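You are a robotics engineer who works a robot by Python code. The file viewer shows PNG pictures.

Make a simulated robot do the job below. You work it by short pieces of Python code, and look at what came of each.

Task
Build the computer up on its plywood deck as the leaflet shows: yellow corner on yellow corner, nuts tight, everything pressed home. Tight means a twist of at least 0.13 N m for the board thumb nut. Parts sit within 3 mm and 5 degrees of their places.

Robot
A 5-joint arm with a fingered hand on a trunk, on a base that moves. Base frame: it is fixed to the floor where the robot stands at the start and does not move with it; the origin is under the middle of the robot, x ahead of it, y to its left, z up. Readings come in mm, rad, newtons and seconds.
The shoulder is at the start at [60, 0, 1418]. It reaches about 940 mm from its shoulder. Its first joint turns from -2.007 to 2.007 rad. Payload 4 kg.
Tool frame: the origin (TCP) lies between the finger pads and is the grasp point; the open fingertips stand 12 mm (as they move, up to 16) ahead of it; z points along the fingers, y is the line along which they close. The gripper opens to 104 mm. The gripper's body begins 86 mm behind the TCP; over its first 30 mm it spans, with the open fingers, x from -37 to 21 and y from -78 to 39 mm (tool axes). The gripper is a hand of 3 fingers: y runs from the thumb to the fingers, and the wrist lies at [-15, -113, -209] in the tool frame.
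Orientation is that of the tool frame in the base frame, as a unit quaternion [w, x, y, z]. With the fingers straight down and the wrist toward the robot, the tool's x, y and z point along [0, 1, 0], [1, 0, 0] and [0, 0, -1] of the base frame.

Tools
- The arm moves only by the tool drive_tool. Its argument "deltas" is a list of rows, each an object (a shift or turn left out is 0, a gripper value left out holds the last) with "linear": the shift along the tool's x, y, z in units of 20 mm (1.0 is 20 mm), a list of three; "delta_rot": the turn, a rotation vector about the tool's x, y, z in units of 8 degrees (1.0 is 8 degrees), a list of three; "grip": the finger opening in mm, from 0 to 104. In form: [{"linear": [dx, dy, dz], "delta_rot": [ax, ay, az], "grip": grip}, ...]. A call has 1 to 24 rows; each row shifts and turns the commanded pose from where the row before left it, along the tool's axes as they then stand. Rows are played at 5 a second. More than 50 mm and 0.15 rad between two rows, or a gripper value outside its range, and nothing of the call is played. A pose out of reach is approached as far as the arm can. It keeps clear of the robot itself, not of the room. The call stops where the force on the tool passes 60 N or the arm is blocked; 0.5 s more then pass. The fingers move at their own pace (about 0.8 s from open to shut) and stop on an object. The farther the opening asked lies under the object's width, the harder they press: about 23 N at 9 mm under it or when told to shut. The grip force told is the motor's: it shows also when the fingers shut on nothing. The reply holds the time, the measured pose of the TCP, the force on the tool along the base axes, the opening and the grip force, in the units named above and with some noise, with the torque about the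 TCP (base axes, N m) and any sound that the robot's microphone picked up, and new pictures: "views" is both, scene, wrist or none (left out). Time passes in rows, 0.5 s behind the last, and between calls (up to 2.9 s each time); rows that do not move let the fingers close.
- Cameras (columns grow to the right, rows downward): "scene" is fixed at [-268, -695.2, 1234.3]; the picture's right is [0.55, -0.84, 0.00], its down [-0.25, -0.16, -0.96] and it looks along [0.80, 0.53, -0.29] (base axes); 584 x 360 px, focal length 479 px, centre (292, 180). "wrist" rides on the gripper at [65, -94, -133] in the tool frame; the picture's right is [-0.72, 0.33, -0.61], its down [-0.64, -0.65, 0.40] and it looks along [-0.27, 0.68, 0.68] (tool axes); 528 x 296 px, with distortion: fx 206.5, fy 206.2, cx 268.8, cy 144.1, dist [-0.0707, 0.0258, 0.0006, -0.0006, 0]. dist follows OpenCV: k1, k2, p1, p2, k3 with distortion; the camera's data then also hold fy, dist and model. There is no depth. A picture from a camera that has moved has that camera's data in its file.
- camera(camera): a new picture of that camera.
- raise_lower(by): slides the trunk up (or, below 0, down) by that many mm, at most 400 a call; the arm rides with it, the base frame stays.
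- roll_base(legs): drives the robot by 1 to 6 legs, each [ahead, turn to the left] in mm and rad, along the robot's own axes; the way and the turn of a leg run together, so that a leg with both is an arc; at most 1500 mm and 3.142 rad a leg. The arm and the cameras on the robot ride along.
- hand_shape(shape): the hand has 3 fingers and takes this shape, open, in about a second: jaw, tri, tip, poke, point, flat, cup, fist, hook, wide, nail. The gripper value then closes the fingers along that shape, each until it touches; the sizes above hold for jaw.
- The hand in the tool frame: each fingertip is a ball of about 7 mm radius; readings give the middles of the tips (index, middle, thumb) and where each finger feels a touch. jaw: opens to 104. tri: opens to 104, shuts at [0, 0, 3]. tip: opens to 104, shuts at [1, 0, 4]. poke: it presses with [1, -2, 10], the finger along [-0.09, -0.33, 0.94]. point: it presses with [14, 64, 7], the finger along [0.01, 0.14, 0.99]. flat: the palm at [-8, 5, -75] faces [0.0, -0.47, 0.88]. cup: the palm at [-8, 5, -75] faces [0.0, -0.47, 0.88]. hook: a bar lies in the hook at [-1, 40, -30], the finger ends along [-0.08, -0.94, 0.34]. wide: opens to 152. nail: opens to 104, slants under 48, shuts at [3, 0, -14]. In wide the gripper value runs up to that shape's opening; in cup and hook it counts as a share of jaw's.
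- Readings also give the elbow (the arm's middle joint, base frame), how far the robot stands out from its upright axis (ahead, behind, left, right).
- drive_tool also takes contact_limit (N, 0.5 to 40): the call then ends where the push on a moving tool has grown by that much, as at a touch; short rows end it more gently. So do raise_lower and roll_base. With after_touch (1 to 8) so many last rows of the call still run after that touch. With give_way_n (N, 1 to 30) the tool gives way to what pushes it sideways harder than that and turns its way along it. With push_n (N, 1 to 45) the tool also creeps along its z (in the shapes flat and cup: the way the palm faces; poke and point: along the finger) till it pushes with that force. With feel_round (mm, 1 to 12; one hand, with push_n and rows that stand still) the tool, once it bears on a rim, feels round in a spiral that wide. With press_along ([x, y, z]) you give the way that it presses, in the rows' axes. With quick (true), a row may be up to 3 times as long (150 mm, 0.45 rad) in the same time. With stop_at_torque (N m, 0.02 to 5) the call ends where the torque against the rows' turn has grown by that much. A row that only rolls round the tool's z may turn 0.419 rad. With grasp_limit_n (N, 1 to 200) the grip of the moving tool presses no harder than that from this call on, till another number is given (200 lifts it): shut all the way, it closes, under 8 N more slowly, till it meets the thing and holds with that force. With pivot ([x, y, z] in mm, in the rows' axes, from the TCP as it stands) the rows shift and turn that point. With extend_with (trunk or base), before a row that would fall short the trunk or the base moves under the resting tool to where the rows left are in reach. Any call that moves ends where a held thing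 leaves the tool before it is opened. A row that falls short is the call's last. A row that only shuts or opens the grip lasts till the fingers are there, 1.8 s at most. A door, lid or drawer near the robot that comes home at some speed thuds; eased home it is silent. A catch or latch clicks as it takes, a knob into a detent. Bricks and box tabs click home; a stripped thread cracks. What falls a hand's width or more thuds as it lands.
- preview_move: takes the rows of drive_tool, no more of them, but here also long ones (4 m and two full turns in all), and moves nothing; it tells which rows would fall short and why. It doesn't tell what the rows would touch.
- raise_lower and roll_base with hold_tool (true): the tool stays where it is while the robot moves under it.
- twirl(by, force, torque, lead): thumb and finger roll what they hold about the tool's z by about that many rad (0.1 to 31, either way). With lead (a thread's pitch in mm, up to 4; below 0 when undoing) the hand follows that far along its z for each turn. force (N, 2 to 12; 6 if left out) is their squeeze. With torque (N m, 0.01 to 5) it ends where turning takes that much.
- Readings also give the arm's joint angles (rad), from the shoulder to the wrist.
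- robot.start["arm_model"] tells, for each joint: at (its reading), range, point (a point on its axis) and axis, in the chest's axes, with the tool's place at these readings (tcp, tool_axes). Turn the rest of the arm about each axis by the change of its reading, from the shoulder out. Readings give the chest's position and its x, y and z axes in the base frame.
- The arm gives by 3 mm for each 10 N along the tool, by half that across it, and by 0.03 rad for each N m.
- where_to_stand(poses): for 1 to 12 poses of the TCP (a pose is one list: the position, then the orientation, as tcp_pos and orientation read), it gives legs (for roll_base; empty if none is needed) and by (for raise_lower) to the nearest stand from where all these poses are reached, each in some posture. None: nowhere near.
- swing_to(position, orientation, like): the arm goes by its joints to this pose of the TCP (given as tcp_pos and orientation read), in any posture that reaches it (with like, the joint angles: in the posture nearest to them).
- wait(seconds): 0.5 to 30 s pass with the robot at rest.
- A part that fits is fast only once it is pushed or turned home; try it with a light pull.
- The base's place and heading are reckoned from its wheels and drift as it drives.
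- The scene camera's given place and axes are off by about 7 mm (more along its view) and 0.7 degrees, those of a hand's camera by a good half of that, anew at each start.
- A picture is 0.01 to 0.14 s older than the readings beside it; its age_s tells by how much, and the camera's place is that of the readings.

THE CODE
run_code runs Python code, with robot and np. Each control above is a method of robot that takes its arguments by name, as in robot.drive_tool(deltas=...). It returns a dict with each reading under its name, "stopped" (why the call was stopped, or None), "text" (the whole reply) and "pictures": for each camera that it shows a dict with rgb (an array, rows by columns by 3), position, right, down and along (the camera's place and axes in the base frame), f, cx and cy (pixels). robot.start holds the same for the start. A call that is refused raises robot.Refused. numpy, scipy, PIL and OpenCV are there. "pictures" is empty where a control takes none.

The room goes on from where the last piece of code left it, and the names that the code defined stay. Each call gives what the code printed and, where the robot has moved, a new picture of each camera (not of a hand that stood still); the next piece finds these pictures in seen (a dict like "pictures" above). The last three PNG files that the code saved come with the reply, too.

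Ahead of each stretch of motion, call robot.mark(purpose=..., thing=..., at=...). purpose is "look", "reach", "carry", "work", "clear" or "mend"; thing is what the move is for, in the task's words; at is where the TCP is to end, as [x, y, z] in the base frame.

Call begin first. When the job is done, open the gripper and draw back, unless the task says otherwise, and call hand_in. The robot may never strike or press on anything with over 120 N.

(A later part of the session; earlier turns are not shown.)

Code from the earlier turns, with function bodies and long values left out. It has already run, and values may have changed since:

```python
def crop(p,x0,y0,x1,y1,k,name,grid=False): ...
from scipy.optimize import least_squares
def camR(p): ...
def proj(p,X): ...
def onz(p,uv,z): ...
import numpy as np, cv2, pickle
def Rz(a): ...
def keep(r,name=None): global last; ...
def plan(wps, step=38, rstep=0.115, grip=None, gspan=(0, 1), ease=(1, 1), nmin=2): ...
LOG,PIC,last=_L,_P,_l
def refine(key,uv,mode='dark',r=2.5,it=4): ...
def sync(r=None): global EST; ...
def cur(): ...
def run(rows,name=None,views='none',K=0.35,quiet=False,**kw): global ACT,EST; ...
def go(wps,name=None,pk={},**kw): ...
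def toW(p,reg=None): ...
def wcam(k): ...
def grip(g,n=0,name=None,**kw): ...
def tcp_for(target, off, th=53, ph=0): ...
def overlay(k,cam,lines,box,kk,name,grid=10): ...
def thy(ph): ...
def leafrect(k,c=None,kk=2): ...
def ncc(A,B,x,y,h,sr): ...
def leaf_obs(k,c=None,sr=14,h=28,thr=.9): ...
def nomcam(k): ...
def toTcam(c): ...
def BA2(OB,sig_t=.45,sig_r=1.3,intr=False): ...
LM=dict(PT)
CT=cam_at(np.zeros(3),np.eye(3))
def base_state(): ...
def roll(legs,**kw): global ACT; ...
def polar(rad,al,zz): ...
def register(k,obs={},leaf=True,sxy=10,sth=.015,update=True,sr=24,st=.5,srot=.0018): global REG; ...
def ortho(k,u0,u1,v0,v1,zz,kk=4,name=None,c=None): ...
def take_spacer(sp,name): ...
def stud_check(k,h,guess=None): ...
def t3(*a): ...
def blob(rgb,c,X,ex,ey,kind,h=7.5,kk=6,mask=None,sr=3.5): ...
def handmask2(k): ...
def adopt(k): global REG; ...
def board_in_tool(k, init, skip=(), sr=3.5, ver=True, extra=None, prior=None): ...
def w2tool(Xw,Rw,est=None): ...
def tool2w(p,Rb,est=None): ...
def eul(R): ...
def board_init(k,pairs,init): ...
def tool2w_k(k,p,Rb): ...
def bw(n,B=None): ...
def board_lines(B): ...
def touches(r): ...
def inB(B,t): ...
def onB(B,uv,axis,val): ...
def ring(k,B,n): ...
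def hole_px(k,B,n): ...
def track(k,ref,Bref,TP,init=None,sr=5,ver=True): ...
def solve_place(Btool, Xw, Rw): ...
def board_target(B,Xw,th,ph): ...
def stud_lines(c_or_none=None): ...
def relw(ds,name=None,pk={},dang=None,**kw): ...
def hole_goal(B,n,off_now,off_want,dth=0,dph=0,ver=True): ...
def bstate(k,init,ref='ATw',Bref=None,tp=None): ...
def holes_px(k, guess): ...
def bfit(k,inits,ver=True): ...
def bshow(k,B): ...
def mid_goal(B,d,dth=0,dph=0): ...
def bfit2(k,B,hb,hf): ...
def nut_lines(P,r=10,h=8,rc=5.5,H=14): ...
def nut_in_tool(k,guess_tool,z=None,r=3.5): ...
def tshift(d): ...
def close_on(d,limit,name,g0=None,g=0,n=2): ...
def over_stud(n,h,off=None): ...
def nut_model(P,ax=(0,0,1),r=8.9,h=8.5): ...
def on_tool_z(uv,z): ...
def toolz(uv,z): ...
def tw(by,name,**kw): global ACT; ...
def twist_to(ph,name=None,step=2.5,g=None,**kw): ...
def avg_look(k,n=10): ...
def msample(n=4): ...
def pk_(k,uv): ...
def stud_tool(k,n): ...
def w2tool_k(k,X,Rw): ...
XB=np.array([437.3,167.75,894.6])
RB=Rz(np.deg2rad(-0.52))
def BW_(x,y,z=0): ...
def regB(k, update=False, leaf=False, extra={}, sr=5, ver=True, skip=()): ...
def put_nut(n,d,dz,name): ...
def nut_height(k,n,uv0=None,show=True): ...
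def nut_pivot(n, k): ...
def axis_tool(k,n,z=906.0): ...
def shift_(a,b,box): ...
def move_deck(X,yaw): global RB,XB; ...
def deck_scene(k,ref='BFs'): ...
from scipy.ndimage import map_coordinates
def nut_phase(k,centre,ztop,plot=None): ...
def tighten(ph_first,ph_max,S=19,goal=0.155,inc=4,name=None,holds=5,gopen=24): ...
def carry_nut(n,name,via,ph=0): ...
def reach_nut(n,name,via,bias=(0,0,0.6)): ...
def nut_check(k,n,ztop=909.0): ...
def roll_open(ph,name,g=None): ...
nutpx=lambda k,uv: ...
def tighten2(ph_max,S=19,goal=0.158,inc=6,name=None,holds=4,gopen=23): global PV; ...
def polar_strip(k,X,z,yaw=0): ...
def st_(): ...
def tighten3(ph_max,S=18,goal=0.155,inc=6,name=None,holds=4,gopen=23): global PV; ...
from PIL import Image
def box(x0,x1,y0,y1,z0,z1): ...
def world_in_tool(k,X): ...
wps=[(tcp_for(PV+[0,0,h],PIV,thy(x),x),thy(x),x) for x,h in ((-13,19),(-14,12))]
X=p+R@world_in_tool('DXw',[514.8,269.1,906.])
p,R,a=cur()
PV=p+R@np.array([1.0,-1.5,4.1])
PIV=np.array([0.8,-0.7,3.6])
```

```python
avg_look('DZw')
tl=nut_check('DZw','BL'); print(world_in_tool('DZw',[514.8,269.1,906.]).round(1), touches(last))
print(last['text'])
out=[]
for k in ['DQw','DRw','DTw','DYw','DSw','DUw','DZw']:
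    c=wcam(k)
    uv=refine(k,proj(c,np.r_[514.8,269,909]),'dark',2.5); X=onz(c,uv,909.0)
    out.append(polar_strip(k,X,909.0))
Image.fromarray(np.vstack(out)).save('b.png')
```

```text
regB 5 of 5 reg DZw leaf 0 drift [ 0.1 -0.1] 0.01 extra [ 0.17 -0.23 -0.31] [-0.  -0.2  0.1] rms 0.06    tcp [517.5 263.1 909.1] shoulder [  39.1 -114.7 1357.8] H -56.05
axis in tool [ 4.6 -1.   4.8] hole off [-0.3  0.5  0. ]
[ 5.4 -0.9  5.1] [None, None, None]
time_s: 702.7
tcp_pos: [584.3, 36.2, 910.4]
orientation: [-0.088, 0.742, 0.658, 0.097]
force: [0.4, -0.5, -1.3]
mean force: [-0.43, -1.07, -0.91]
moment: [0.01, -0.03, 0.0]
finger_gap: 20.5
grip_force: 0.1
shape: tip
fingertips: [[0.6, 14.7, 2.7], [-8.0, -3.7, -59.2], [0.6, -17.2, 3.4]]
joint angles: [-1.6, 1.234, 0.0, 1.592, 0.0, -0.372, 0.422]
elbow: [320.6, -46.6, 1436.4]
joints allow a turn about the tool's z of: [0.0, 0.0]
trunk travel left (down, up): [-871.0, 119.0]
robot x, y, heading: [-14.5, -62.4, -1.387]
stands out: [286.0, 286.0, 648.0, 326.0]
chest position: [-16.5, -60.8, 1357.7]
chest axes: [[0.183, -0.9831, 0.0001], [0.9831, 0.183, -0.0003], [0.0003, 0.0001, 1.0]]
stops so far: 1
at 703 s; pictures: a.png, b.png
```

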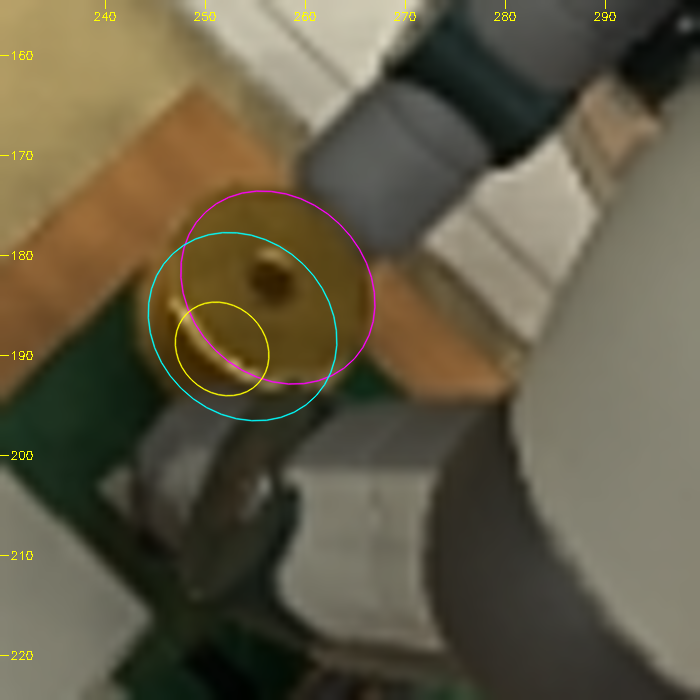

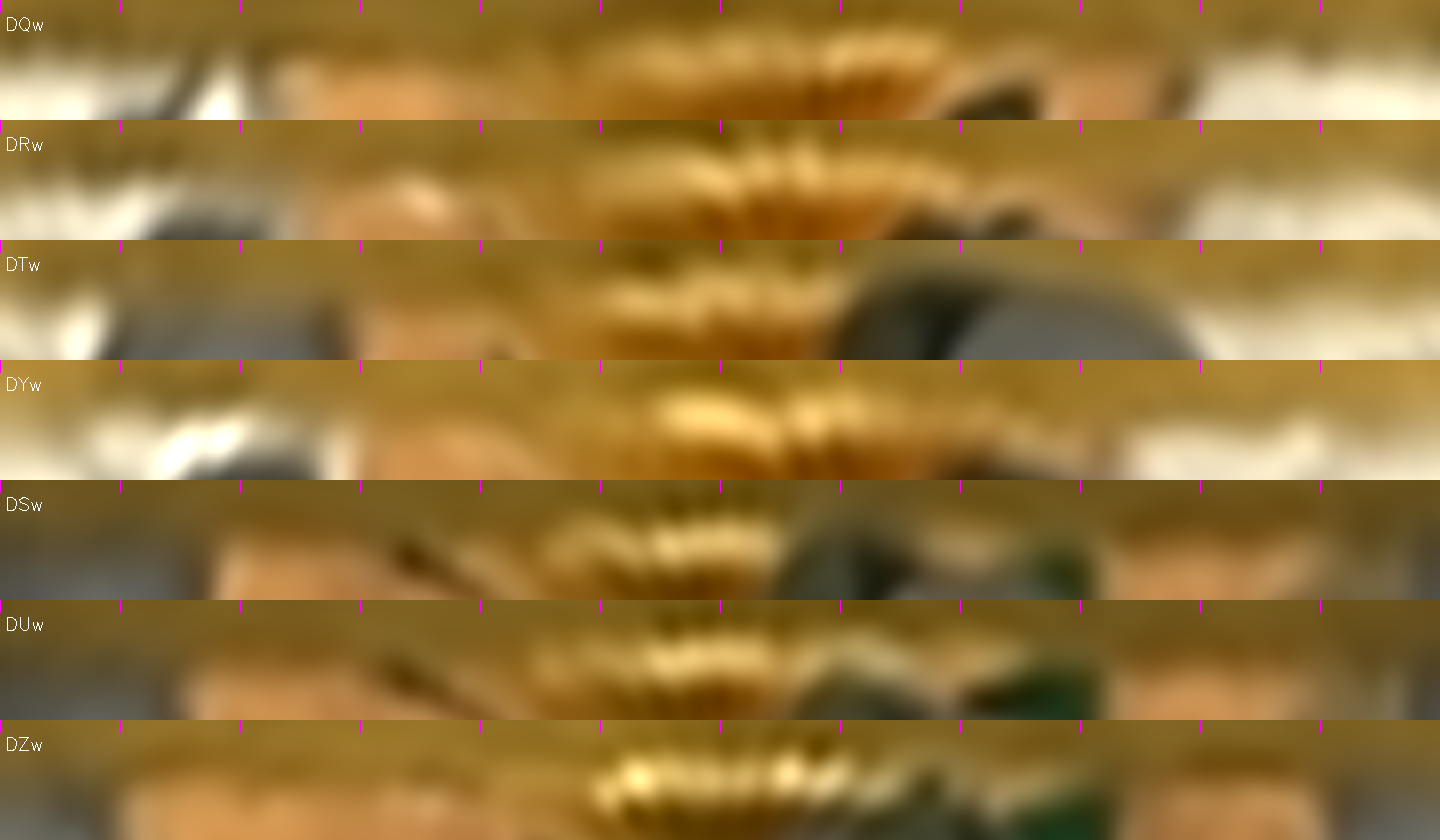

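```python
print([k for k in PIC if 'f32' in PIC[k]])
def face(k,R_=11,n=111):
    c=wcam(k); uv=refine(k,proj(c,np.r_[514.8,269,909]),'dark',2.5); X=onz(c,uv,909.0)
    img=PIC[k].get('f32',PIC[k]['rgb'].astype(float))
    g_=np.linspace(-R_,R_,n); A_,B_=np.meshgrid(g_,g_)
    P=np.c_[X[0]-B_.ravel(),X[1]-A_.ravel(),np.full(n*n,909.)]; uv=proj(c,P)
    return np.stack([map_coordinates(img[:,:,i],[uv[:,1],uv[:,0]],order=3) for i in range(3)],-1).reshape(n,n,3)
out=[];out2=[]
for k in ['DSw','DUw','DZw']:
    f_=face(k); out.append(cv2.resize(np.clip((f_-15)*1.8,0,255).astype(np.uint8),None,fx=4,fy=4,interpolation=cv2.INTER_CUBIC))
    g_=f_[:,:,:2].mean(2); m_=np.median(g_[30:80,30:80]); out2.append(cv2.resize(np.clip((g_-m_)*14+128,0,255).astype(np.uint8),None,fx=4,fy=4,interpolation=cv2.INTER_CUBIC)[:,:,None].repeat(3,2))
Image.fromarray(np.vstack([np.hstack(out),np.hstack(out2)])).save('a.png')
```

```text
['BQw', 'BR_w', 'CKw', 'DSw', 'DUw', 'DZw']
at 703 s; pictures: a.png
```

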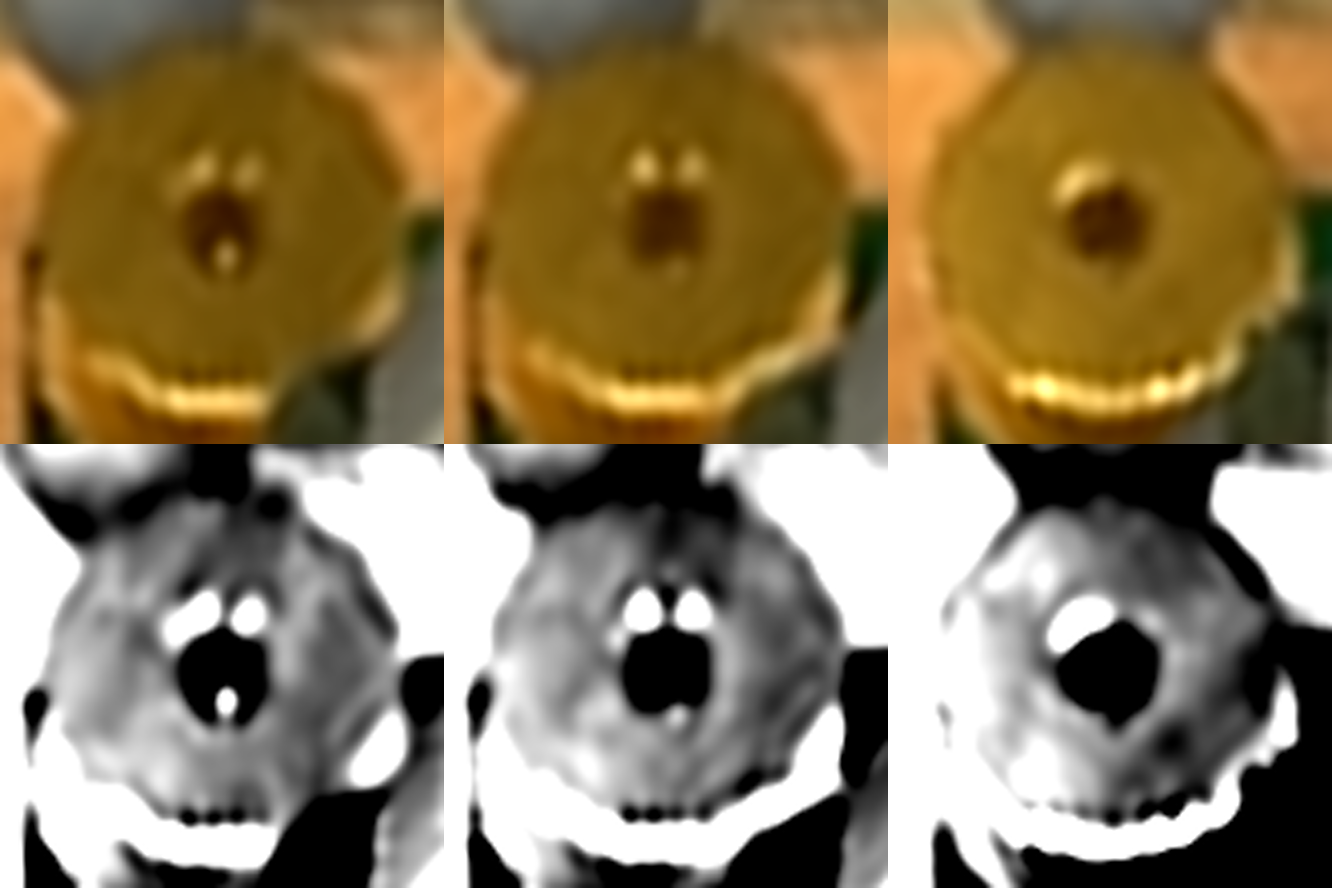

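```python
def nut_now(k,guess=(0.9,-0.7,3.6),ztop=909.0):
    # nut pivot (3 mm under its top) in the tool frame, from the hole's pixel and the hand's height
    p,R,a=cur(); dn=R.T@np.array([0,0,-1.])
    uv=proj(CT,np.array(guess)-3*dn); uv=refine(k,refine(k,uv,'dark',3.5),'dark',2.5)
    d=to_tool_ray(uv); t=((p[2]-ztop)-CT['position']@dn)/(d@dn); return CT['position']+t*d+3*dn
def to_tool_ray(uv):
    X=toolz(uv,0.); d=X-CT['position']; return d/np.linalg.norm(d)
n0=nut_now('DZw',(5,-1,5)); print(n0)
p,R,a=cur(); PV=p+R@np.array([5.3,-0.9,0]); PV[2]=906.0; PV[:2]=(p+R@np.array([5.3,-0.9,5.0]))[:2]
PIV=np.array([0.9,-0.7,3.6])
wps=[(tcp_for(PV,PIV+[e,0,0],thy(x),x),thy(x),x) for x,e in ((19,3.5),(12,1.5),(4,0),(-7,0),(-18,0))]
rows,_=plan(wps,rstep=.12,step=5,grip=23,gspan=(0,.4))
run(rows,'EA')
tl=nut_check('EAw','BL'); print(world_in_tool('EAw',[514.8,269.1,906.]).round(1), nut_now('EAw').round(1), touches(last))
```

```text
[ 5.325 -1.396  4.597]
t 704.8 az,th,ph [ 38.4  51.8 -17.9] F [-0.2 -0.3  0. ] M [ 0.004 -0.009  0.02 ] gap 24.8 gf 0.0 
   | stops so far: 1
   rows 8 est [515.5 268.4 909.9] meas-cmd [ 0.4 -0.5  0.7] [-0.03  0.24 -0.13] tips [[0.5, 17.8, 4.5], [-7.6, -6.2, -50.1], [-0.7, -18.1, 2.9]]
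regB 4 of 4 reg EAw leaf 0 drift [ 0.1 -0.1] 0.01 extra [ 0.45 -0.15 -0.36] [-0.  -0.2  0.1] rms 0.08    tcp [516.2 269.1 909.9] shoulder [  39.1 -114.8 1357.8] H -56.06
axis in tool [ 1.3 -1.4  4.4] hole off [-0.3  0.6  0. ]
[ 2.  -0.9  4.3] [ 2.2 -1.6  3.6] [None, None, None]
at 705 s; pictures: scene, wrist, a.png
```

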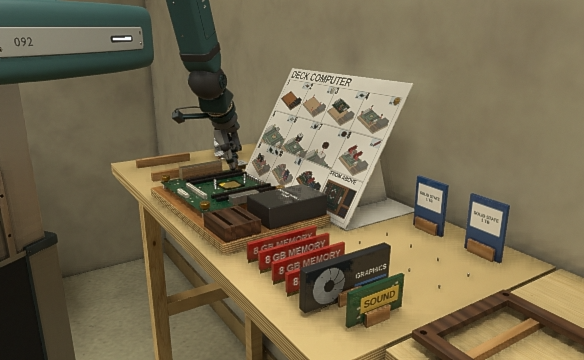

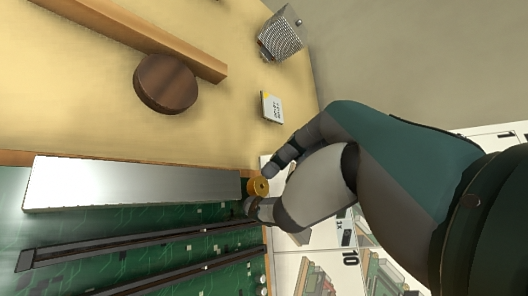

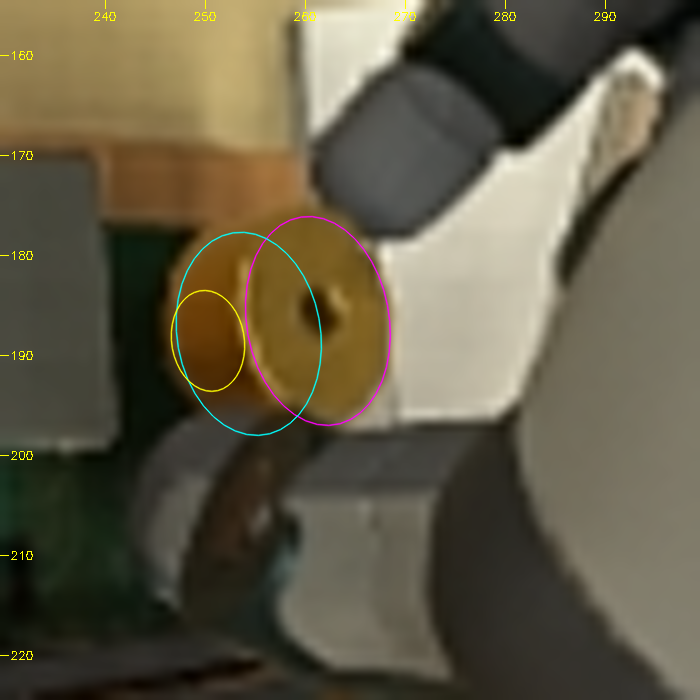

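```python
def state_line(ph,n):
    t=last['fingertips']; Rr=cur()[1]; Ft=Rr.T@np.array(last['force'])
    print(round(ph,1),'Mz',last['moment'][2],'Ftool',Ft.round(1),'idx',t[0],'th',t[2],'nut',n.round(1),'gf',last['grip_force'],last['stopped'] or '')
    return t,Ft
def tighten4(phs,S=19,xt=0.6,goal=0.16,name='EB',holds=4,gopen=21):
    global PV
    log=[]; ph=np.rad2deg(cur()[2][2]); bad=False; nh=0; phs=list(phs)
    rows,_=plan([(tcp_for(PV,PIV,thy(ph),ph),thy(ph),ph)],nmin=1); run(rows+[dict(),dict(grip=0)],grasp_limit_n=S,quiet=True)
    while True:
        log.append(last['moment'][2]); l0=last
        PIC['tmp']=robot.camera(camera='wrist')['pictures']['wrist']; n=nut_now('tmp'); t,Ft=state_line(ph,n)
        if t[0][1]<10.4 or t[2][1]>-11.8 or t[2][0]-t[0][0]>3.2 or np.linalg.norm(Ft[:2])>7.5 or l0['stopped'] or abs(n[0]-xt)>3: bad=True; print('abort'); break
        if len(log)>=3 and np.mean(log[-3:])>=goal: print('done'); break
        e=np.clip(0.6*(n[0]-xt),-.8,.8); Rr=cur()[1]
        if phs and log[-1]<goal+.03:
            PV=PV+np.r_[Rr[:2,0],0]*e; ph=phs.pop(0); twist_to(ph,step=3,quiet=True)
        else:
            nh+=1
            if nh>holds: break
            keep(robot.wait(seconds=0.5))
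    print('best3',max([np.mean(log[i:i+3]) for i in range(max(1,len(log)-2))]).round(3))
    sync()
    if bad and (t[0][1]-t[2][1]<22 or abs(t[2][0]-t[0][0])>7):
        p,R,a=cur(); rows,_=plan([(p+[0,0,20],np.rad2deg(a[1]),np.rad2deg(a[2]))],step=10,ease=(0,1)); run(rows,name,grasp_limit_n=1)
    else: grip(gopen,0,name)
    return log
p,R,a=cur(); PV=p+R@np.array([2.1,-1.2,3.9]); PIV=np.array([0.6,-0.6,3.7])
log=tighten4([-10,-2,6,13,19,24],name='EB')
```

```text
-18.0 Mz 0.01 Ftool [-0.9 -0.2  0.7] idx [0.9, 12.3, 2.4] th [0.4, -14.1, 2.1] nut [ 0.  -0.8  3.7] gf 18.7 
-10 Mz 0.04 Ftool [ 1.6 -0.8 -1.1] idx [1.2, 12.8, 2.6] th [-0.2, -13.4, 3.2] nut [-0.2 -1.1  3.6] gf 18.8 
-2 Mz 0.12 Ftool [ 3.9  0.7 -0.8] idx [1.2, 12.8, 2.6] th [-0.2, -13.4, 3.2] nut [ 0.  -0.8  3.6] gf 18.8 
6 Mz 0.12 Ftool [2.  0.2 0.4] idx [0.9, 13.7, 3.8] th [0.5, -13.2, 2.7] nut [ 0.1 -0.8  3.6] gf 18.7 
13 Mz 0.1 Ftool [4.3 1.7 0.5] idx [0.9, 13.7, 3.8] th [-0.3, -12.7, 2.0] nut [ 0.3 -0.1  3.6] gf 18.5 
19 Mz 0.13 Ftool [ 4.3  0.3 -0.5] idx [0.9, 13.7, 3.8] th [0.2, -14.1, 3.5] nut [ 0.2 -0.3  3.6] gf 19.0 
24 Mz 0.14 Ftool [ 6.3  2.2 -0.7] idx [0.9, 13.7, 3.8] th [1.1, -14.4, 2.6] nut [ 1.3 -0.6  3.8] gf 19.0 
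24 Mz 0.17 Ftool [ 6.4  1.2 -0.3] idx [0.9, 13.7, 3.8] th [1.1, -14.4, 2.6] nut [ 1.4 -0.2  3.8] gf 18.6 
24 Mz 0.14 Ftool [ 5.7  0.8 -0.7] idx [0.9, 13.7, 3.8] th [1.1, -14.4, 2.6] nut [ 1.3 -0.4  3.8] gf 18.7 
24 Mz 0.12 Ftool [5.9 1.8 0.6] idx [0.9, 13.7, 3.8] th [1.1, -14.4, 2.6] nut [ 1.3 -0.2  3.8] gf 18.9 
24 Mz 0.13 Ftool [6.2 1.1 0.9] idx [0.9, 13.7, 3.8] th [1.1, -14.4, 2.6] nut [ 1.2 -0.4  3.8] gf 18.9 
best3 0.15
t 716.7 az,th,ph [36.  50.6 23.9] F [-0.4 -1.  -0.3] M [0.009 0.004 0.01 ] gap 20.8 gf 0.1 
   | mean force: [0.18, -0.21, 0.59]
   | stops so far: 1
   rows 1 est [516.2 266.  909.9] meas-cmd [0.3 0.9 0.5] [0.01 0.1  0.  ] tips [[0.2, 16.5, 4.0], [-9.2, -3.7, -54.4], [-0.5, -18.1, 2.7]]
at 717 s; pictures: scene, wrist
```

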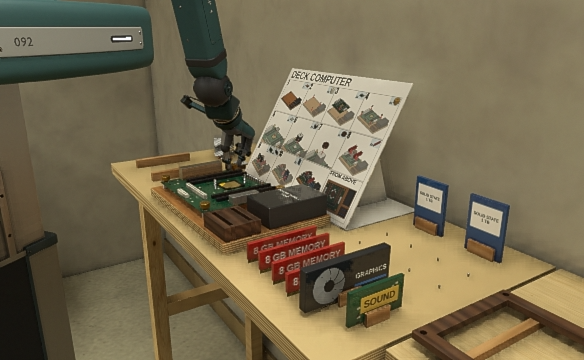

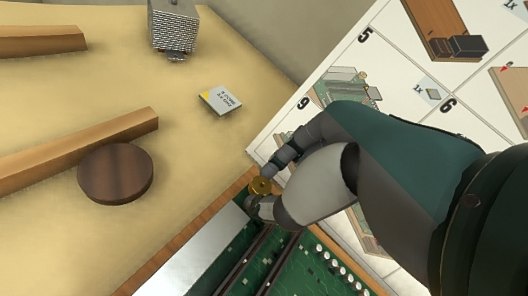

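```python
n=nut_now('EBw'); print(n)
p,R,a=cur(); PV=p+R@np.array([n[0],n[1],n[2]]); PV[2]=906.0; PIV=np.array([0.0,-0.7,3.7])
wps=[(tcp_for(PV,PIV,thy(x),x),thy(x),x) for x in (17,9,0,-9,-18)]
rows,_=plan(wps,rstep=.12,step=5,grip=24,gspan=(0.1,.5))
run(rows,'EC')
n=nut_now('ECw'); print(n.round(1), touches(last))
```

```text
[ 0.68  -0.241  4.247]
t 718.8 az,th,ph [ 38.4  51.5 -17.8] F [0.7 0.2 0.4] M [ 0.011  0.026 -0.03 ] gap 24.7 gf 0.1 
   | stops so far: 1
   rows 8 est [515.7 268.  909.7] meas-cmd [ 1.2 -1.6  0.3] [ 0.18 -0.08 -0.29] tips [[-0.3, 19.1, 4.3], [-8.0, -4.3, -47.2], [0.1, -18.3, 2.7]]
[1.9 1.3 3.4] [None, None, None]
at 719 s; pictures: scene, wrist
```

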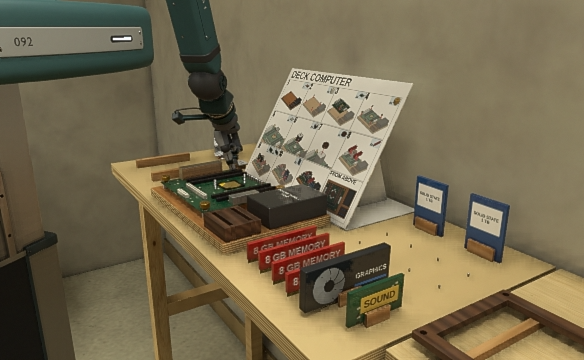

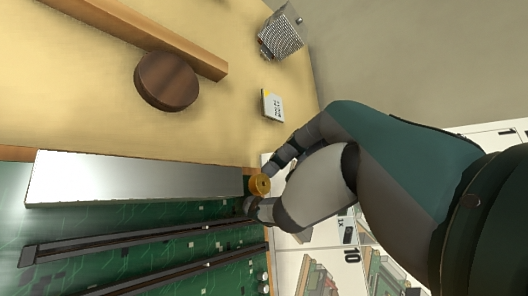

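```python
def tighten5(phs,S=19,xt=0.2,goal=0.165,name='ED',holds=4,gopen=21):
    global PV
    log=[]; ph=np.rad2deg(cur()[2][2]); bad=False; nh=0; phs=list(phs)
    rows,_=plan([(tcp_for(PV,PIV,thy(ph),ph),thy(ph),ph)],nmin=1); run(rows+[dict(),dict(grip=0)],grasp_limit_n=S,quiet=True)
    while True:
        log.append(last['moment'][2]); l0=last
        PIC['tmp']=robot.camera(camera='wrist')['pictures']['wrist']; n=nut_now('tmp'); t,Ft=state_line(ph,n)
        if t[0][1]<10.4 or t[2][1]>-11.8 or t[2][0]-t[0][0]>3.2 or np.linalg.norm(Ft[:2])>7.5 or l0['stopped'] or abs(n[0]-xt)>3: bad=True; print('abort'); break
        if len(log)>=3 and np.mean(log[-3:])>=goal: print('done'); break
        e=n[0]-xt; e=np.clip(0.6*np.sign(e)*max(abs(e)-.4,0),-.7,.7); Rr=cur()[1]
        if Ft[0]*(n[0]-xt)>-.5 and abs(Ft[0])>2.5: e+=np.sign(Ft[0])*.25
        if phs and log[-1]<goal+.03:
            PV=PV+np.r_[Rr[:2,0],0]*e+(np.r_[Rr[:2,1],0]*Ft[1]*.15 if abs(Ft[1])>2 else 0); ph=phs.pop(0); twist_to(ph,step=3,quiet=True)
        else:
            nh+=1
            if nh>holds: break
            keep(robot.wait(seconds=0.5))
    print('best3',max([np.mean(log[i:i+3]) for i in range(max(1,len(log)-2))]).round(3))
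    sync()
    if bad and (t[0][1]-t[2][1]<22 or abs(t[2][0]-t[0][0])>7):
        p,R,a=cur(); rows,_=plan([(p+[0,0,20],np.rad2deg(a[1]),np.rad2deg(a[2]))],step=10,ease=(0,1)); run(rows,name,grasp_limit_n=1)
    else: grip(gopen,0,name)
    return log
p,R,a=cur(); PV=p+R@np.array([1.7,1.2,3.6]); PIV=np.array([0.4,-0.6,3.7])
log=tighten5([-8,2,11,18,24],name='ED')
```

```text
-18.1 Mz -0.03 Ftool [-3.5  0.7  0.4] idx [0.3, 12.1, 3.1] th [-0.7, -14.0, 1.7] nut [1.4 0.  3.1] gf 18.8 
-8 Mz 0.03 Ftool [-6.   0.9  0.4] idx [0.8, 12.2, 4.5] th [-2.8, -14.2, 1.7] nut [ 0.9 -0.4  2.9] gf 18.9 
2 Mz 0.07 Ftool [-4.4 -0.4  2. ] idx [0.3, 12.7, 2.6] th [-2.0, -14.6, 1.7] nut [ 1.4 -0.7  3.2] gf 19.2 
11 Mz 0.09 Ftool [-4.  -2.5 -0.6] idx [0.7, 11.9, 3.7] th [1.3, -14.1, 1.4] nut [-1.1 -0.6  3.2] gf 18.9 
18 Mz 0.13 Ftool [-2.7 -2.3  0.8] idx [0.7, 11.9, 3.7] th [-0.6, -13.9, 2.0] nut [-1.5 -0.4  3.1] gf 18.9 
24 Mz 0.17 Ftool [-0.6 -2.6  0.4] idx [0.7, 11.9, 3.7] th [-0.7, -14.8, 2.0] nut [-0.5 -1.4  3.2] gf 19.2 
24 Mz 0.1 Ftool [ 0.9 -2.7  1. ] idx [0.7, 11.9, 3.7] th [-0.7, -14.8, 2.0] nut [-0.2 -1.   3.3] gf 18.9 
24 Mz 0.12 Ftool [-0.5 -3.4  0.7] idx [0.7, 11.9, 3.7] th [-0.7, -14.8, 2.0] nut [-0.3 -1.   3.3] gf 18.3 
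24 Mz 0.12 Ftool [ 0.1 -3.5  1.2] idx [0.7, 11.9, 3.7] th [-0.7, -14.8, 2.0] nut [-0.3 -1.1  3.3] gf 18.9 
24 Mz 0.12 Ftool [ 0.1 -4.1  1.1] idx [0.7, 11.9, 3.7] th [-0.7, -14.8, 2.0] nut [-0.3 -1.1  3.3] gf 19.3 
best3 0.133
t 729.6 az,th,ph [36.1 50.4 24.3] F [-0.6  0.1 -0.3] M [ 0.001  0.022 -0.04 ] gap 19.2 gf 0.0 
   | mean force: [-1.59, 0.17, -0.97]
   | touch: [-, -, [0.9, -12.2, 2.7]]
   | stops so far: 1
   rows 1 est [515.4 269.  909.4] meas-cmd [ 1.4 -1.3  0.6] [ 0.05 -0.04 -0.21] tips [[1.5, 14.5, 3.6], [-8.9, -2.3, -58.8], [-0.1, -18.2, 2.7]]
at 730 s; pictures: scene, wrist
```

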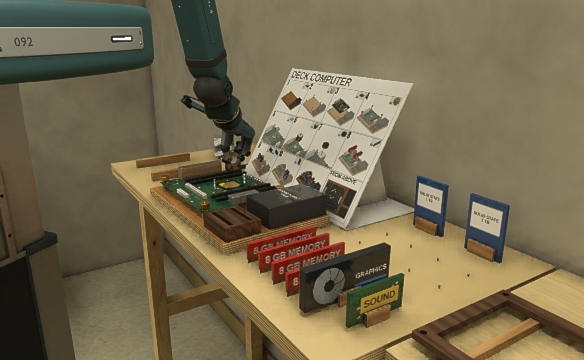

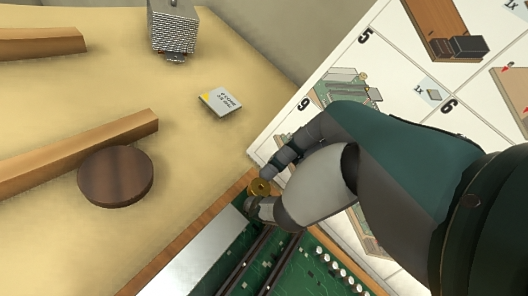

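```python
n=nut_now('EDw'); print(n)
p,R,a=cur(); PV=p+R@np.array([n[0],n[1],n[2]]); PV[2]=906.0; PIV=np.array([-0.3,-0.9,3.7])
wps=[(tcp_for(PV,PIV,thy(x),x),thy(x),x) for x in (17,9,0,-9,-18)]
rows,_=plan(wps,rstep=.12,step=5,grip=24,gspan=(0.0,.4))
run(rows+[dict()],'EE')
n=nut_now('EEw'); print(n.round(1), touches(last))
```

```text
[ 1.242 -2.468  3.89 ]
t 731.5 az,th,ph [ 38.8  51.9 -18.3] F [-0.6 -0.5  0.4] M [0.005 0.013 0.02 ] gap 25.4 gf 0.0 
   | stops so far: 1
   rows 9 est [512.8 271.4 909.8] meas-cmd [ 1.9 -1.   0.8] [-0.25  0.1   0.05] tips [[0.3, 19.9, 4.4], [-8.8, -3.9, -47.1], [1.0, -19.5, 2.9]]
[ 0.5 -1.2  3.8] [None, None, None]
at 732 s; pictures: scene, wrist
```

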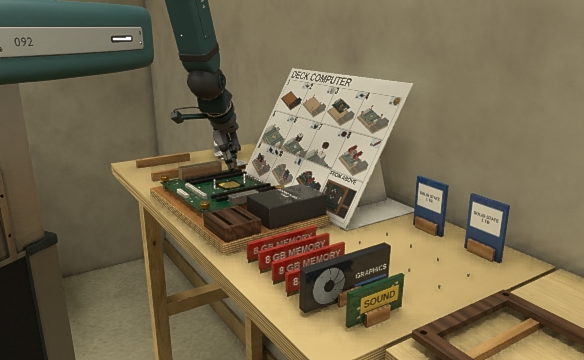

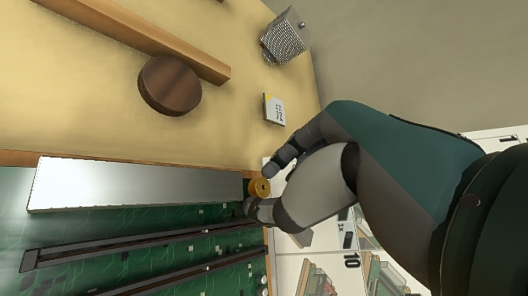

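```python
p,R,a=cur(); PIV=np.array([0.4,-1.0,3.8]); PV=p+R@PIV
log=[]; phs=[-5,7,17,24]; ph=-18.3; nh=0; bad=False
run([dict(grip=0)],grasp_limit_n=20.5,quiet=True)
while True:
    log.append(last['moment'][2]); l0=last
    PIC['tmp']=robot.camera(camera='wrist')['pictures']['wrist']; n=nut_now('tmp'); t,Ft=state_line(ph,n)
    if t[0][1]<10.4 or t[2][1]>-11.8 or t[2][0]-t[0][0]>3.2 or np.linalg.norm(Ft[:2])>7.5 or l0['stopped'] or abs(n[0]-.3)>2.8: bad=True; print('abort'); break
    if len(log)>=3 and np.mean(log[-3:])>=.168: print('done'); break
    fn=Ft[0]+2.8*(n[0]-0.3); Rr=cur()[1]
    if phs and log[-1]<.2:
        e=np.clip(.12*fn+.35*(n[0]-.3),-.6,.6)
        PV=PV+np.r_[Rr[:2,0],0]*e+(np.r_[Rr[:2,1],0]*Ft[1]*.15 if abs(Ft[1])>2 else 0); ph=phs.pop(0); twist_to(ph,step=3.2,quiet=True)
    else:
        nh+=1
        if nh>4: break
        keep(robot.wait(seconds=0.5))
print(np.round(log,2))
sync()
if bad and (t[0][1]-t[2][1]<22 or abs(t[2][0]-t[0][0])>7):
    p,R,a=cur(); rows,_=plan([(p+[0,0,20],np.rad2deg(a[1]),np.rad2deg(a[2]))],step=10,ease=(0,1)); run(rows,'EF',grasp_limit_n=1)
else: grip(21,0,'EF')
```

```text
-18.3 Mz 0.02 Ftool [ 1.   0.3 -0.7] idx [1.8, 11.7, 2.9] th [-0.6, -14.6, 2.3] nut [-0.9 -1.4  4.3] gf 11.8 
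-5 Mz -0.01 Ftool [ 2.4  0.1 -0. ] idx [4.1, 12.8, 3.9] th [-0.6, -14.6, 2.3] nut [-0.1 -1.3  4. ] gf 20.0 
7 Mz -0.05 Ftool [ 1.2 -1.8  0.1] idx [2.9, 1.0, 2.7] th [-0.3, -7.9, 1.3] nut [-3.9  2.   4.7] gf 20.3 stopped in row 6: the held thing left the tool; the commanded pose is now the measured one
abort
[ 0.02 -0.01 -0.05]
t 737.8 az,th,ph [37.2 52.7  7. ] F [0.4 0.5 0.8] M [0.018 0.008 0.   ] gap 0.0 gf 3.6 STOP
   | stops so far: 1
   | stopped in row 3: the held thing left the tool; the commanded pose is now the measured one
   rows 3 est [515.4 270.5 926.3] meas-cmd [ 1.1  0.1 -4.7] [ 0.02 -0.08  0.05] tips [[2.1, 2.4, 3.8], [-7.6, -3.3, -55.2], [-0.9, -9.3, 2.6]]
at 738 s; pictures: scene, wrist
```

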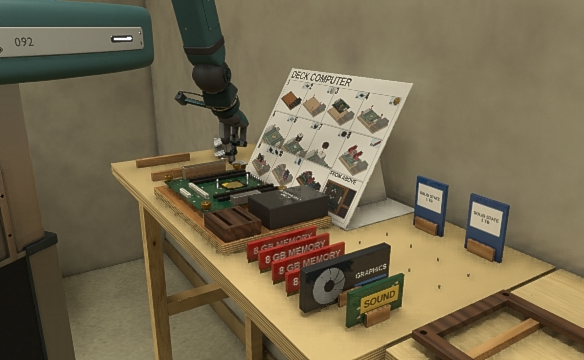

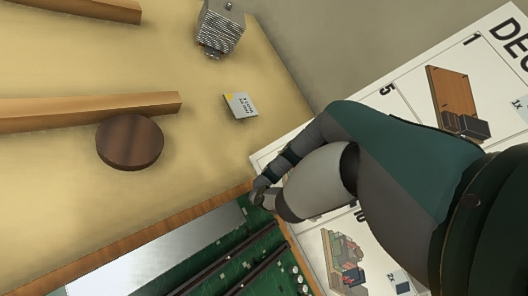

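```python
register('EFw',update=False)
c=wcam('EFw'); overlay('EFw',c,board_lines((XB,RB)),(60,130,340,296),4,'a.png')
B=board_in_tool('EFw',w2tool_k('EFw',XB,RB)); Xn,Rn=tool2w_k('EFw',B) if True else None
print(Xn,eul(Rn),XB,eul(RB))
```

```text
reg EFw leaf 8 drift [-0.7 -0. ] 0.04 extra [-0.32  0.24  0.46] [ 0.1  1.3 -0.7] rms 0.07 []
   tcp [516.3 270.2 926.3] shoulder [  40.1 -114.4 1359.3] H -56.08
Traceback (most recent call last):
  File "code222", line 4, in <module>
    B=board_in_tool('EFw',w2tool_k('EFw',XB,RB)); Xn,Rn=tool2w_k('EFw',B) if True else None
ValueError: matmul: Input operand 1 has a mismatch in its core dimension 0, with gufunc signature (n?,k),(k,m?)->(n?,m?) (size 3 is different from 0)
at 738 s; pictures: a.png
```

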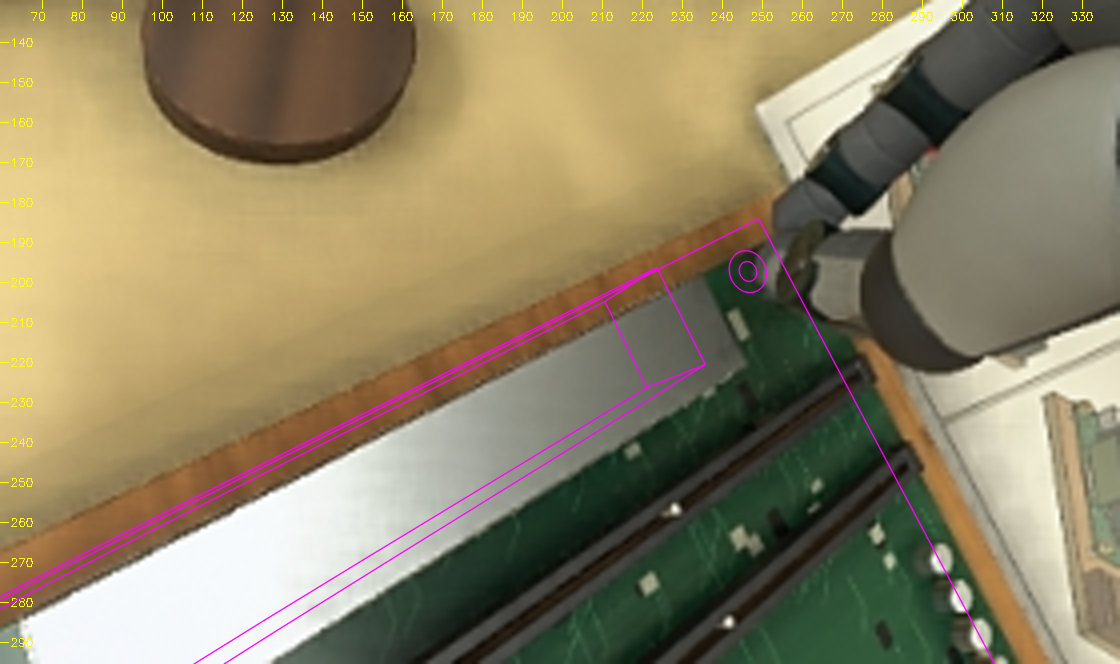

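```python
def deck_from(k,obs):
    c=wcam(k)
    def f(x):
        Rr=Rz(x[2]); return np.concatenate([proj(c,np.r_[x[:2],XB[2]]+Rr@np.array(b,float))-np.array(uv) for b,uv in obs])
    s=least_squares(f,[XB[0],XB[1],0.]); print(s.x[:2].round(1),np.rad2deg(s.x[2]).round(2),s.fun.round(1)); return s.x
x=deck_from('EFw',[((50,113,27.5),(235.5,198.5)),((50,93,27.5),(246,219)),((-50,113,27.5),(65,284)),((34,76,6),(228.3,256.5)),((34,53,6),(241.5,285))])
print(XB,eul(RB))
```

```text
[438.4 159. ] -0.15 [ 0.3 -0.9  1.4  2.2 -0.8 -0.   0.1 -0.7  0.2 -1.1]
[431.66  162.978 894.6  ] [0.  0.  0.9]
(X, yaw)
at 738 s; pictures: none, as the robot has not moved
```

```python
move_deck([438.4,159.0,894.6],-0.15)
Xn=LM['sBLt'].copy(); Xn[2]=906; Xn[1]+=0.7; print(Xn)
p,R,a=cur(); PV=p+R@world_in_tool('EFw',Xn); PV[2]=906.; PIV=np.array([0.6,-0.7,3.7])
robot.mark(purpose='mend',thing='thumb nut',at=[float(x) for x in tcp_for(PV,PIV,thy(-20),-20)])
wps=[(tcp_for(PV+[0,0,h],PIV,thy(x),x),thy(x),x) for x,h in ((-7,18),(-21,13))]
rows,_=plan(wps,rstep=.1,step=6,grip=27,gspan=(0,.5))
run(rows,'EG',grasp_limit_n=19)
regB('EGw'); c=wcam('EGw'); uv=refine('EGw',refine('EGw',proj(c,np.r_[Xn[:2],909]),'dark',3.5),'dark',2.5); print(onz(c,uv,909.))
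p,R,a=cur(); n=nut_now('EGw',R.T@(PV-p)); print(n, p+R@n-PV)
overlay('EGw',c,nut_lines(np.r_[Xn[:2],909],8.9,8.5,4.5),(220,155,300,225),10,'a.png')
```

```text
[523.619 263.43  906.   ]
t 739.7 az,th,ph [ 38.   51.  -20.9] F [-0.8  0.3  0.2] M [-0.011 -0.026  0.03 ] gap 25.7 gf 0.0 
   | stops so far: 1
   rows 7 est [523.2 264.5 922.4] meas-cmd [ 0.4  0.5 -0.9] [ 0.13 -0.06 -0.03] tips [[-0.4, 19.8, 4.2], [-8.8, -3.1, -47.7], [-0.5, -22.1, 3.6]]
regB 4 of 4 reg EGw leaf 0 drift [-0.  0.] -0.0 extra [-0.21  0.07  0.17] [-0.   0.1 -0.1] rms 0.05    tcp [524.2 265.7 922.4] shoulder [  39.8 -114.4 1359.3] H -56.07
[523.482 263.449 909.   ]
[ 2.724 -2.057 16.213] [-0.557 -1.238  0.   ]
at 740 s; pictures: scene, wrist, a.png
```

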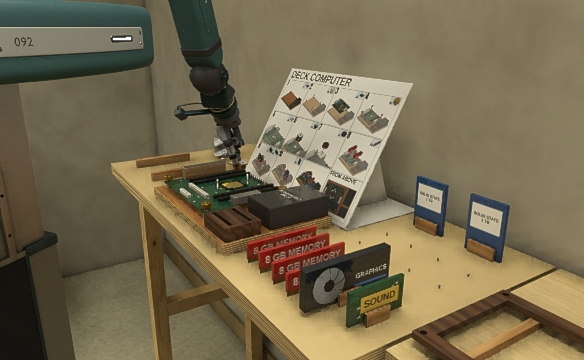

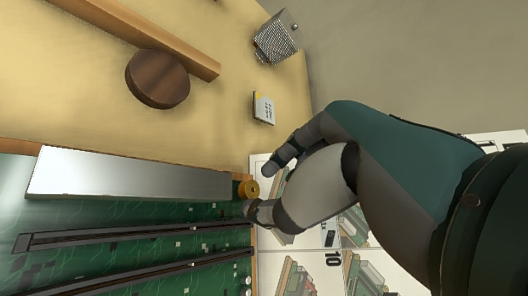

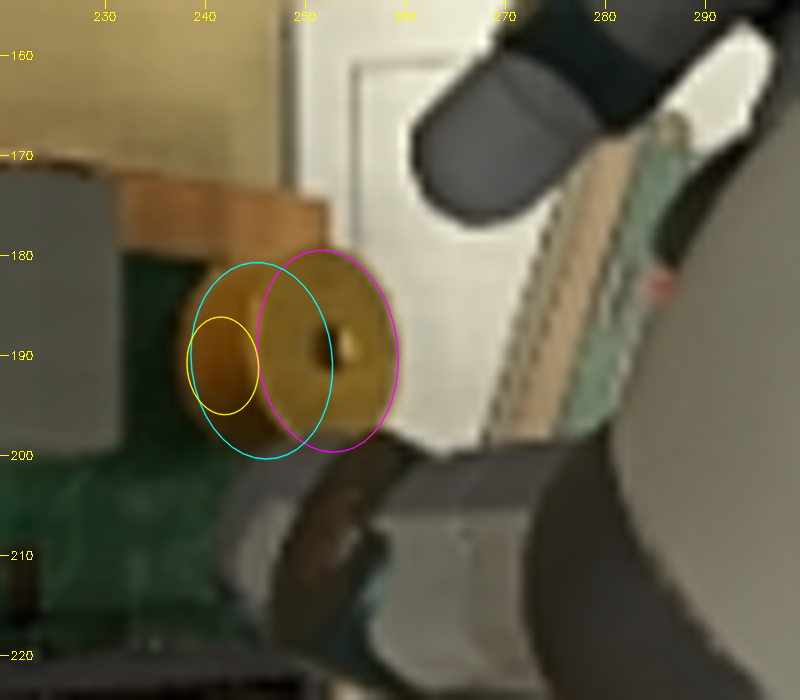

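```python
PV=p+R@n; PV[2]=906.; PIV=np.array([0.7,-0.7,3.9])
rows,_=plan([(tcp_for(PV,PIV,thy(-18),-18),thy(-18),-18)],step=5)
run(rows+[dict()],'EH',contact_limit=3)
n=nut_now('EHw'); print(n.round(1), touches(last))
tl=nut_check('EHw','BL')
```

```text
t 741.1 az,th,ph [ 37.7  51.7 -17.8] F [-0.7 -0.7  0.2] M [ 0.026 -0.011  0.02 ] gap 26.2 gf 0.1 
   | stops so far: 1
   rows 5 est [523.  263.3 909.5] meas-cmd [-0.6  1.2 -1.3] [ 0.08  0.18 -0.04] tips [[-0.4, 19.8, 4.2], [-9.1, -3.9, -46.9], [-0.5, -22.1, 3.6]]
[ 0.5 -0.3  3.5] [None, None, None]
regB 4 of 4 reg EHw leaf 0 drift [ 0. -0.] 0.0 extra [-0.16  0.06  0.13] [-0.1  0.  -0.2] rms 0.14    tcp [524.  263.8 909.5] shoulder [  39.7 -114.4 1359.3] H -56.06
axis in tool [ 0.2 -1.1  3.3] hole off [-0.   0.7  0. ]
at 741 s; pictures: scene, wrist, a.png
```

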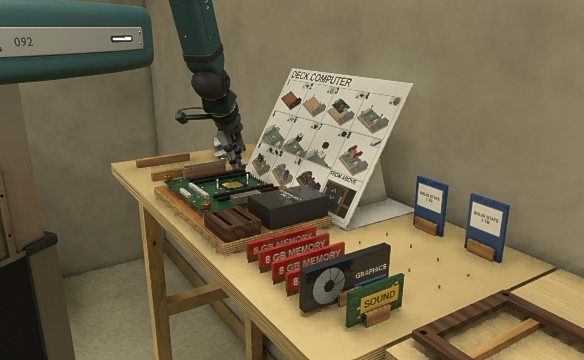

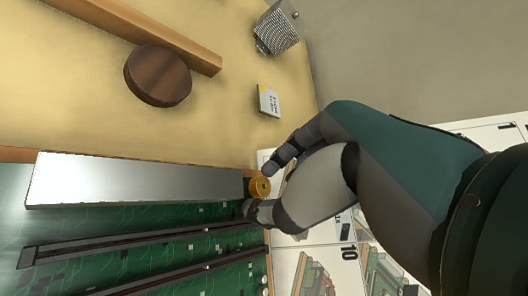

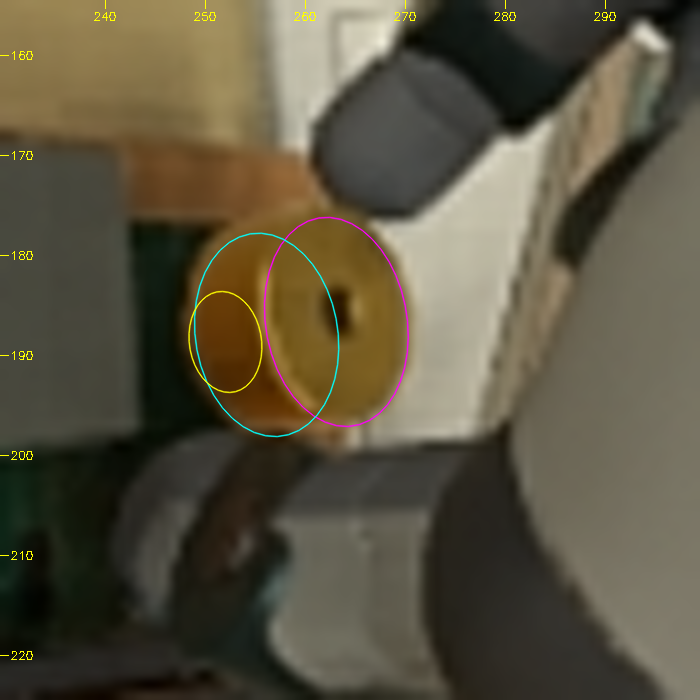

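```python
robot.mark(purpose='work',thing='thumb nut',at=[float(x) for x in cur()[0]])
p,R,a=cur(); PIV=np.array([0.5,-0.4,3.6]); PV=p+R@PIV
log=[]; phs=[-4,10,18,24]; ph=-17.8; nh=0; bad=False
run([dict(grip=0),dict()],grasp_limit_n=18.5,quiet=True)
while True:
    log.append(last['moment'][2]); l0=last
    PIC['tmp']=robot.camera(camera='wrist')['pictures']['wrist']; n=nut_now('tmp'); t,Ft=state_line(ph,n)
    if t[0][1]<10.4 or t[2][1]>-11.8 or t[2][0]-t[0][0]>3.2 or t[0][0]-n[0]>(1.8 if len(log)==1 else 3.2) or np.linalg.norm(Ft[:2])>7.5 or l0['stopped'] or abs(n[0]-.5)>2.8: bad=True; print('abort'); break
    if len(log)>=3 and np.mean(log[-3:])>=.168: print('done'); break
    Rr=cur()[1]
    if phs and log[-1]<.2:
        e=np.clip(.5*(n[0]-.7),-.5,.5) if abs(n[0]-.7)>.6 else 0
        PV=PV+np.r_[Rr[:2,0],0]*e+(np.r_[Rr[:2,1],0]*Ft[1]*.15 if abs(Ft[1])>2 else 0); ph=phs.pop(0); twist_to(ph,step=4.5,quiet=True)
    else:
        nh+=1
        if nh>4: break
        keep(robot.wait(seconds=0.5))
print(np.round(log,2))
sync()
if bad and (t[0][1]-t[2][1]<22 or abs(t[2][0]-t[0][0])>7):
    p,R,a=cur(); rows,_=plan([(p+[0,0,20],np.rad2deg(a[1]),np.rad2deg(a[2]))],step=10,ease=(0,1)); run(rows,'EI',grasp_limit_n=1)
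else: grip(21,0,'EI')
```

```text
-17.8 Mz 0.01 Ftool [ 4.5  0.1 -0. ] idx [3.0, 2.0, -0.3] th [0.2, -5.3, 0.3] nut [ 1.9 -6.6  2.9] gf 18.7 
abort
[0.01]
t 743.7 az,th,ph [ 37.8  51.7 -17.7] F [-0.3  0.1  0.5] M [0. 0. 0.] gap 0.1 gf 9.7 STOP
   | stops so far: 1
   | stopped in row 3: the held thing left the tool; the commanded pose is now the measured one
   rows 3 est [522.4 263.8 919.1] meas-cmd [ 1.  -1.2 -9.6] [-0.02 -0.01  0.04] tips [[3.6, 3.9, 3.6], [-9.3, -4.0, -51.4], [0.2, -6.6, 1.8]]
at 744 s; pictures: scene, wrist
```

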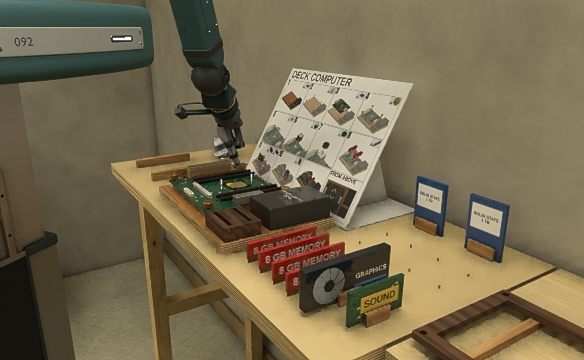

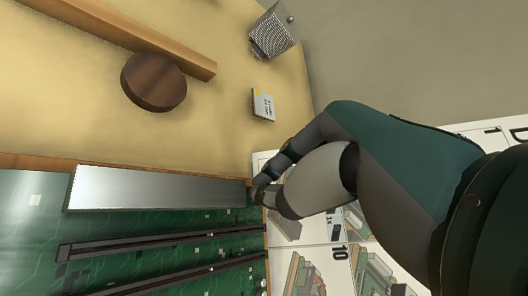

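```python
register('EIw',update=False)
c=wcam('EIw'); overlay('EIw',c,board_lines((XB,RB)),(20,130,300,296),4,'a.png')
crop(PIC['EIs'],140,130,360,270,5,'b.png')
print(last['text'])
```

```text
reg EIw leaf 2 drift [ 0.5 -0.4] 0.03 extra [-0.04  0.01  0.03] [-0.   0.1 -0.1] rms 0.04 []
   tcp [522.  264.  919.1] shoulder [  40.  -114.3 1359.3] H -56.09
code30:15: RuntimeWarning: invalid value encountered in cast
  else: cv2.polylines(im,[(q*16).round().astype(np.int32)],False,col,1,cv2.LINE_AA,4)
time_s: 743.7
tcp_pos: [587.8, 35.0, 919.9]
orientation: [0.081, 0.509, 0.855, -0.049]
force: [-0.2, 0.2, 0.5]
moment: [0.0, 0.0, 0.0]
finger_gap: 0.1
grip_force: 9.7
shape: tip
fingertips: [[3.6, 3.9, 3.6], [-9.3, -4.0, -51.4], [0.2, -6.6, 1.8]]
joint angles: [-1.639, 1.206, 0.0, 1.555, 0.0, -0.286, -0.311]
elbow: [316.8, -39.1, 1443.5]
joints allow a turn about the tool's z of: [0.0, 0.0]
trunk travel left (down, up): [-871.0, 119.0]
robot x, y, heading: [-14.5, -62.5, -1.387]
stands out: [286.0, 286.0, 653.0, 326.0]
chest position: [-15.4, -60.8, 1359.2]
chest axes: [[0.1823, -0.9832, 0.0001], [0.9832, 0.1823, -0.0006], [0.0005, 0.0002, 1.0]]
stops so far: 1
stopped in row 3: the held thing left the tool; the commanded pose is now the measured one
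at 744 s; pictures: a.png, b.png
```

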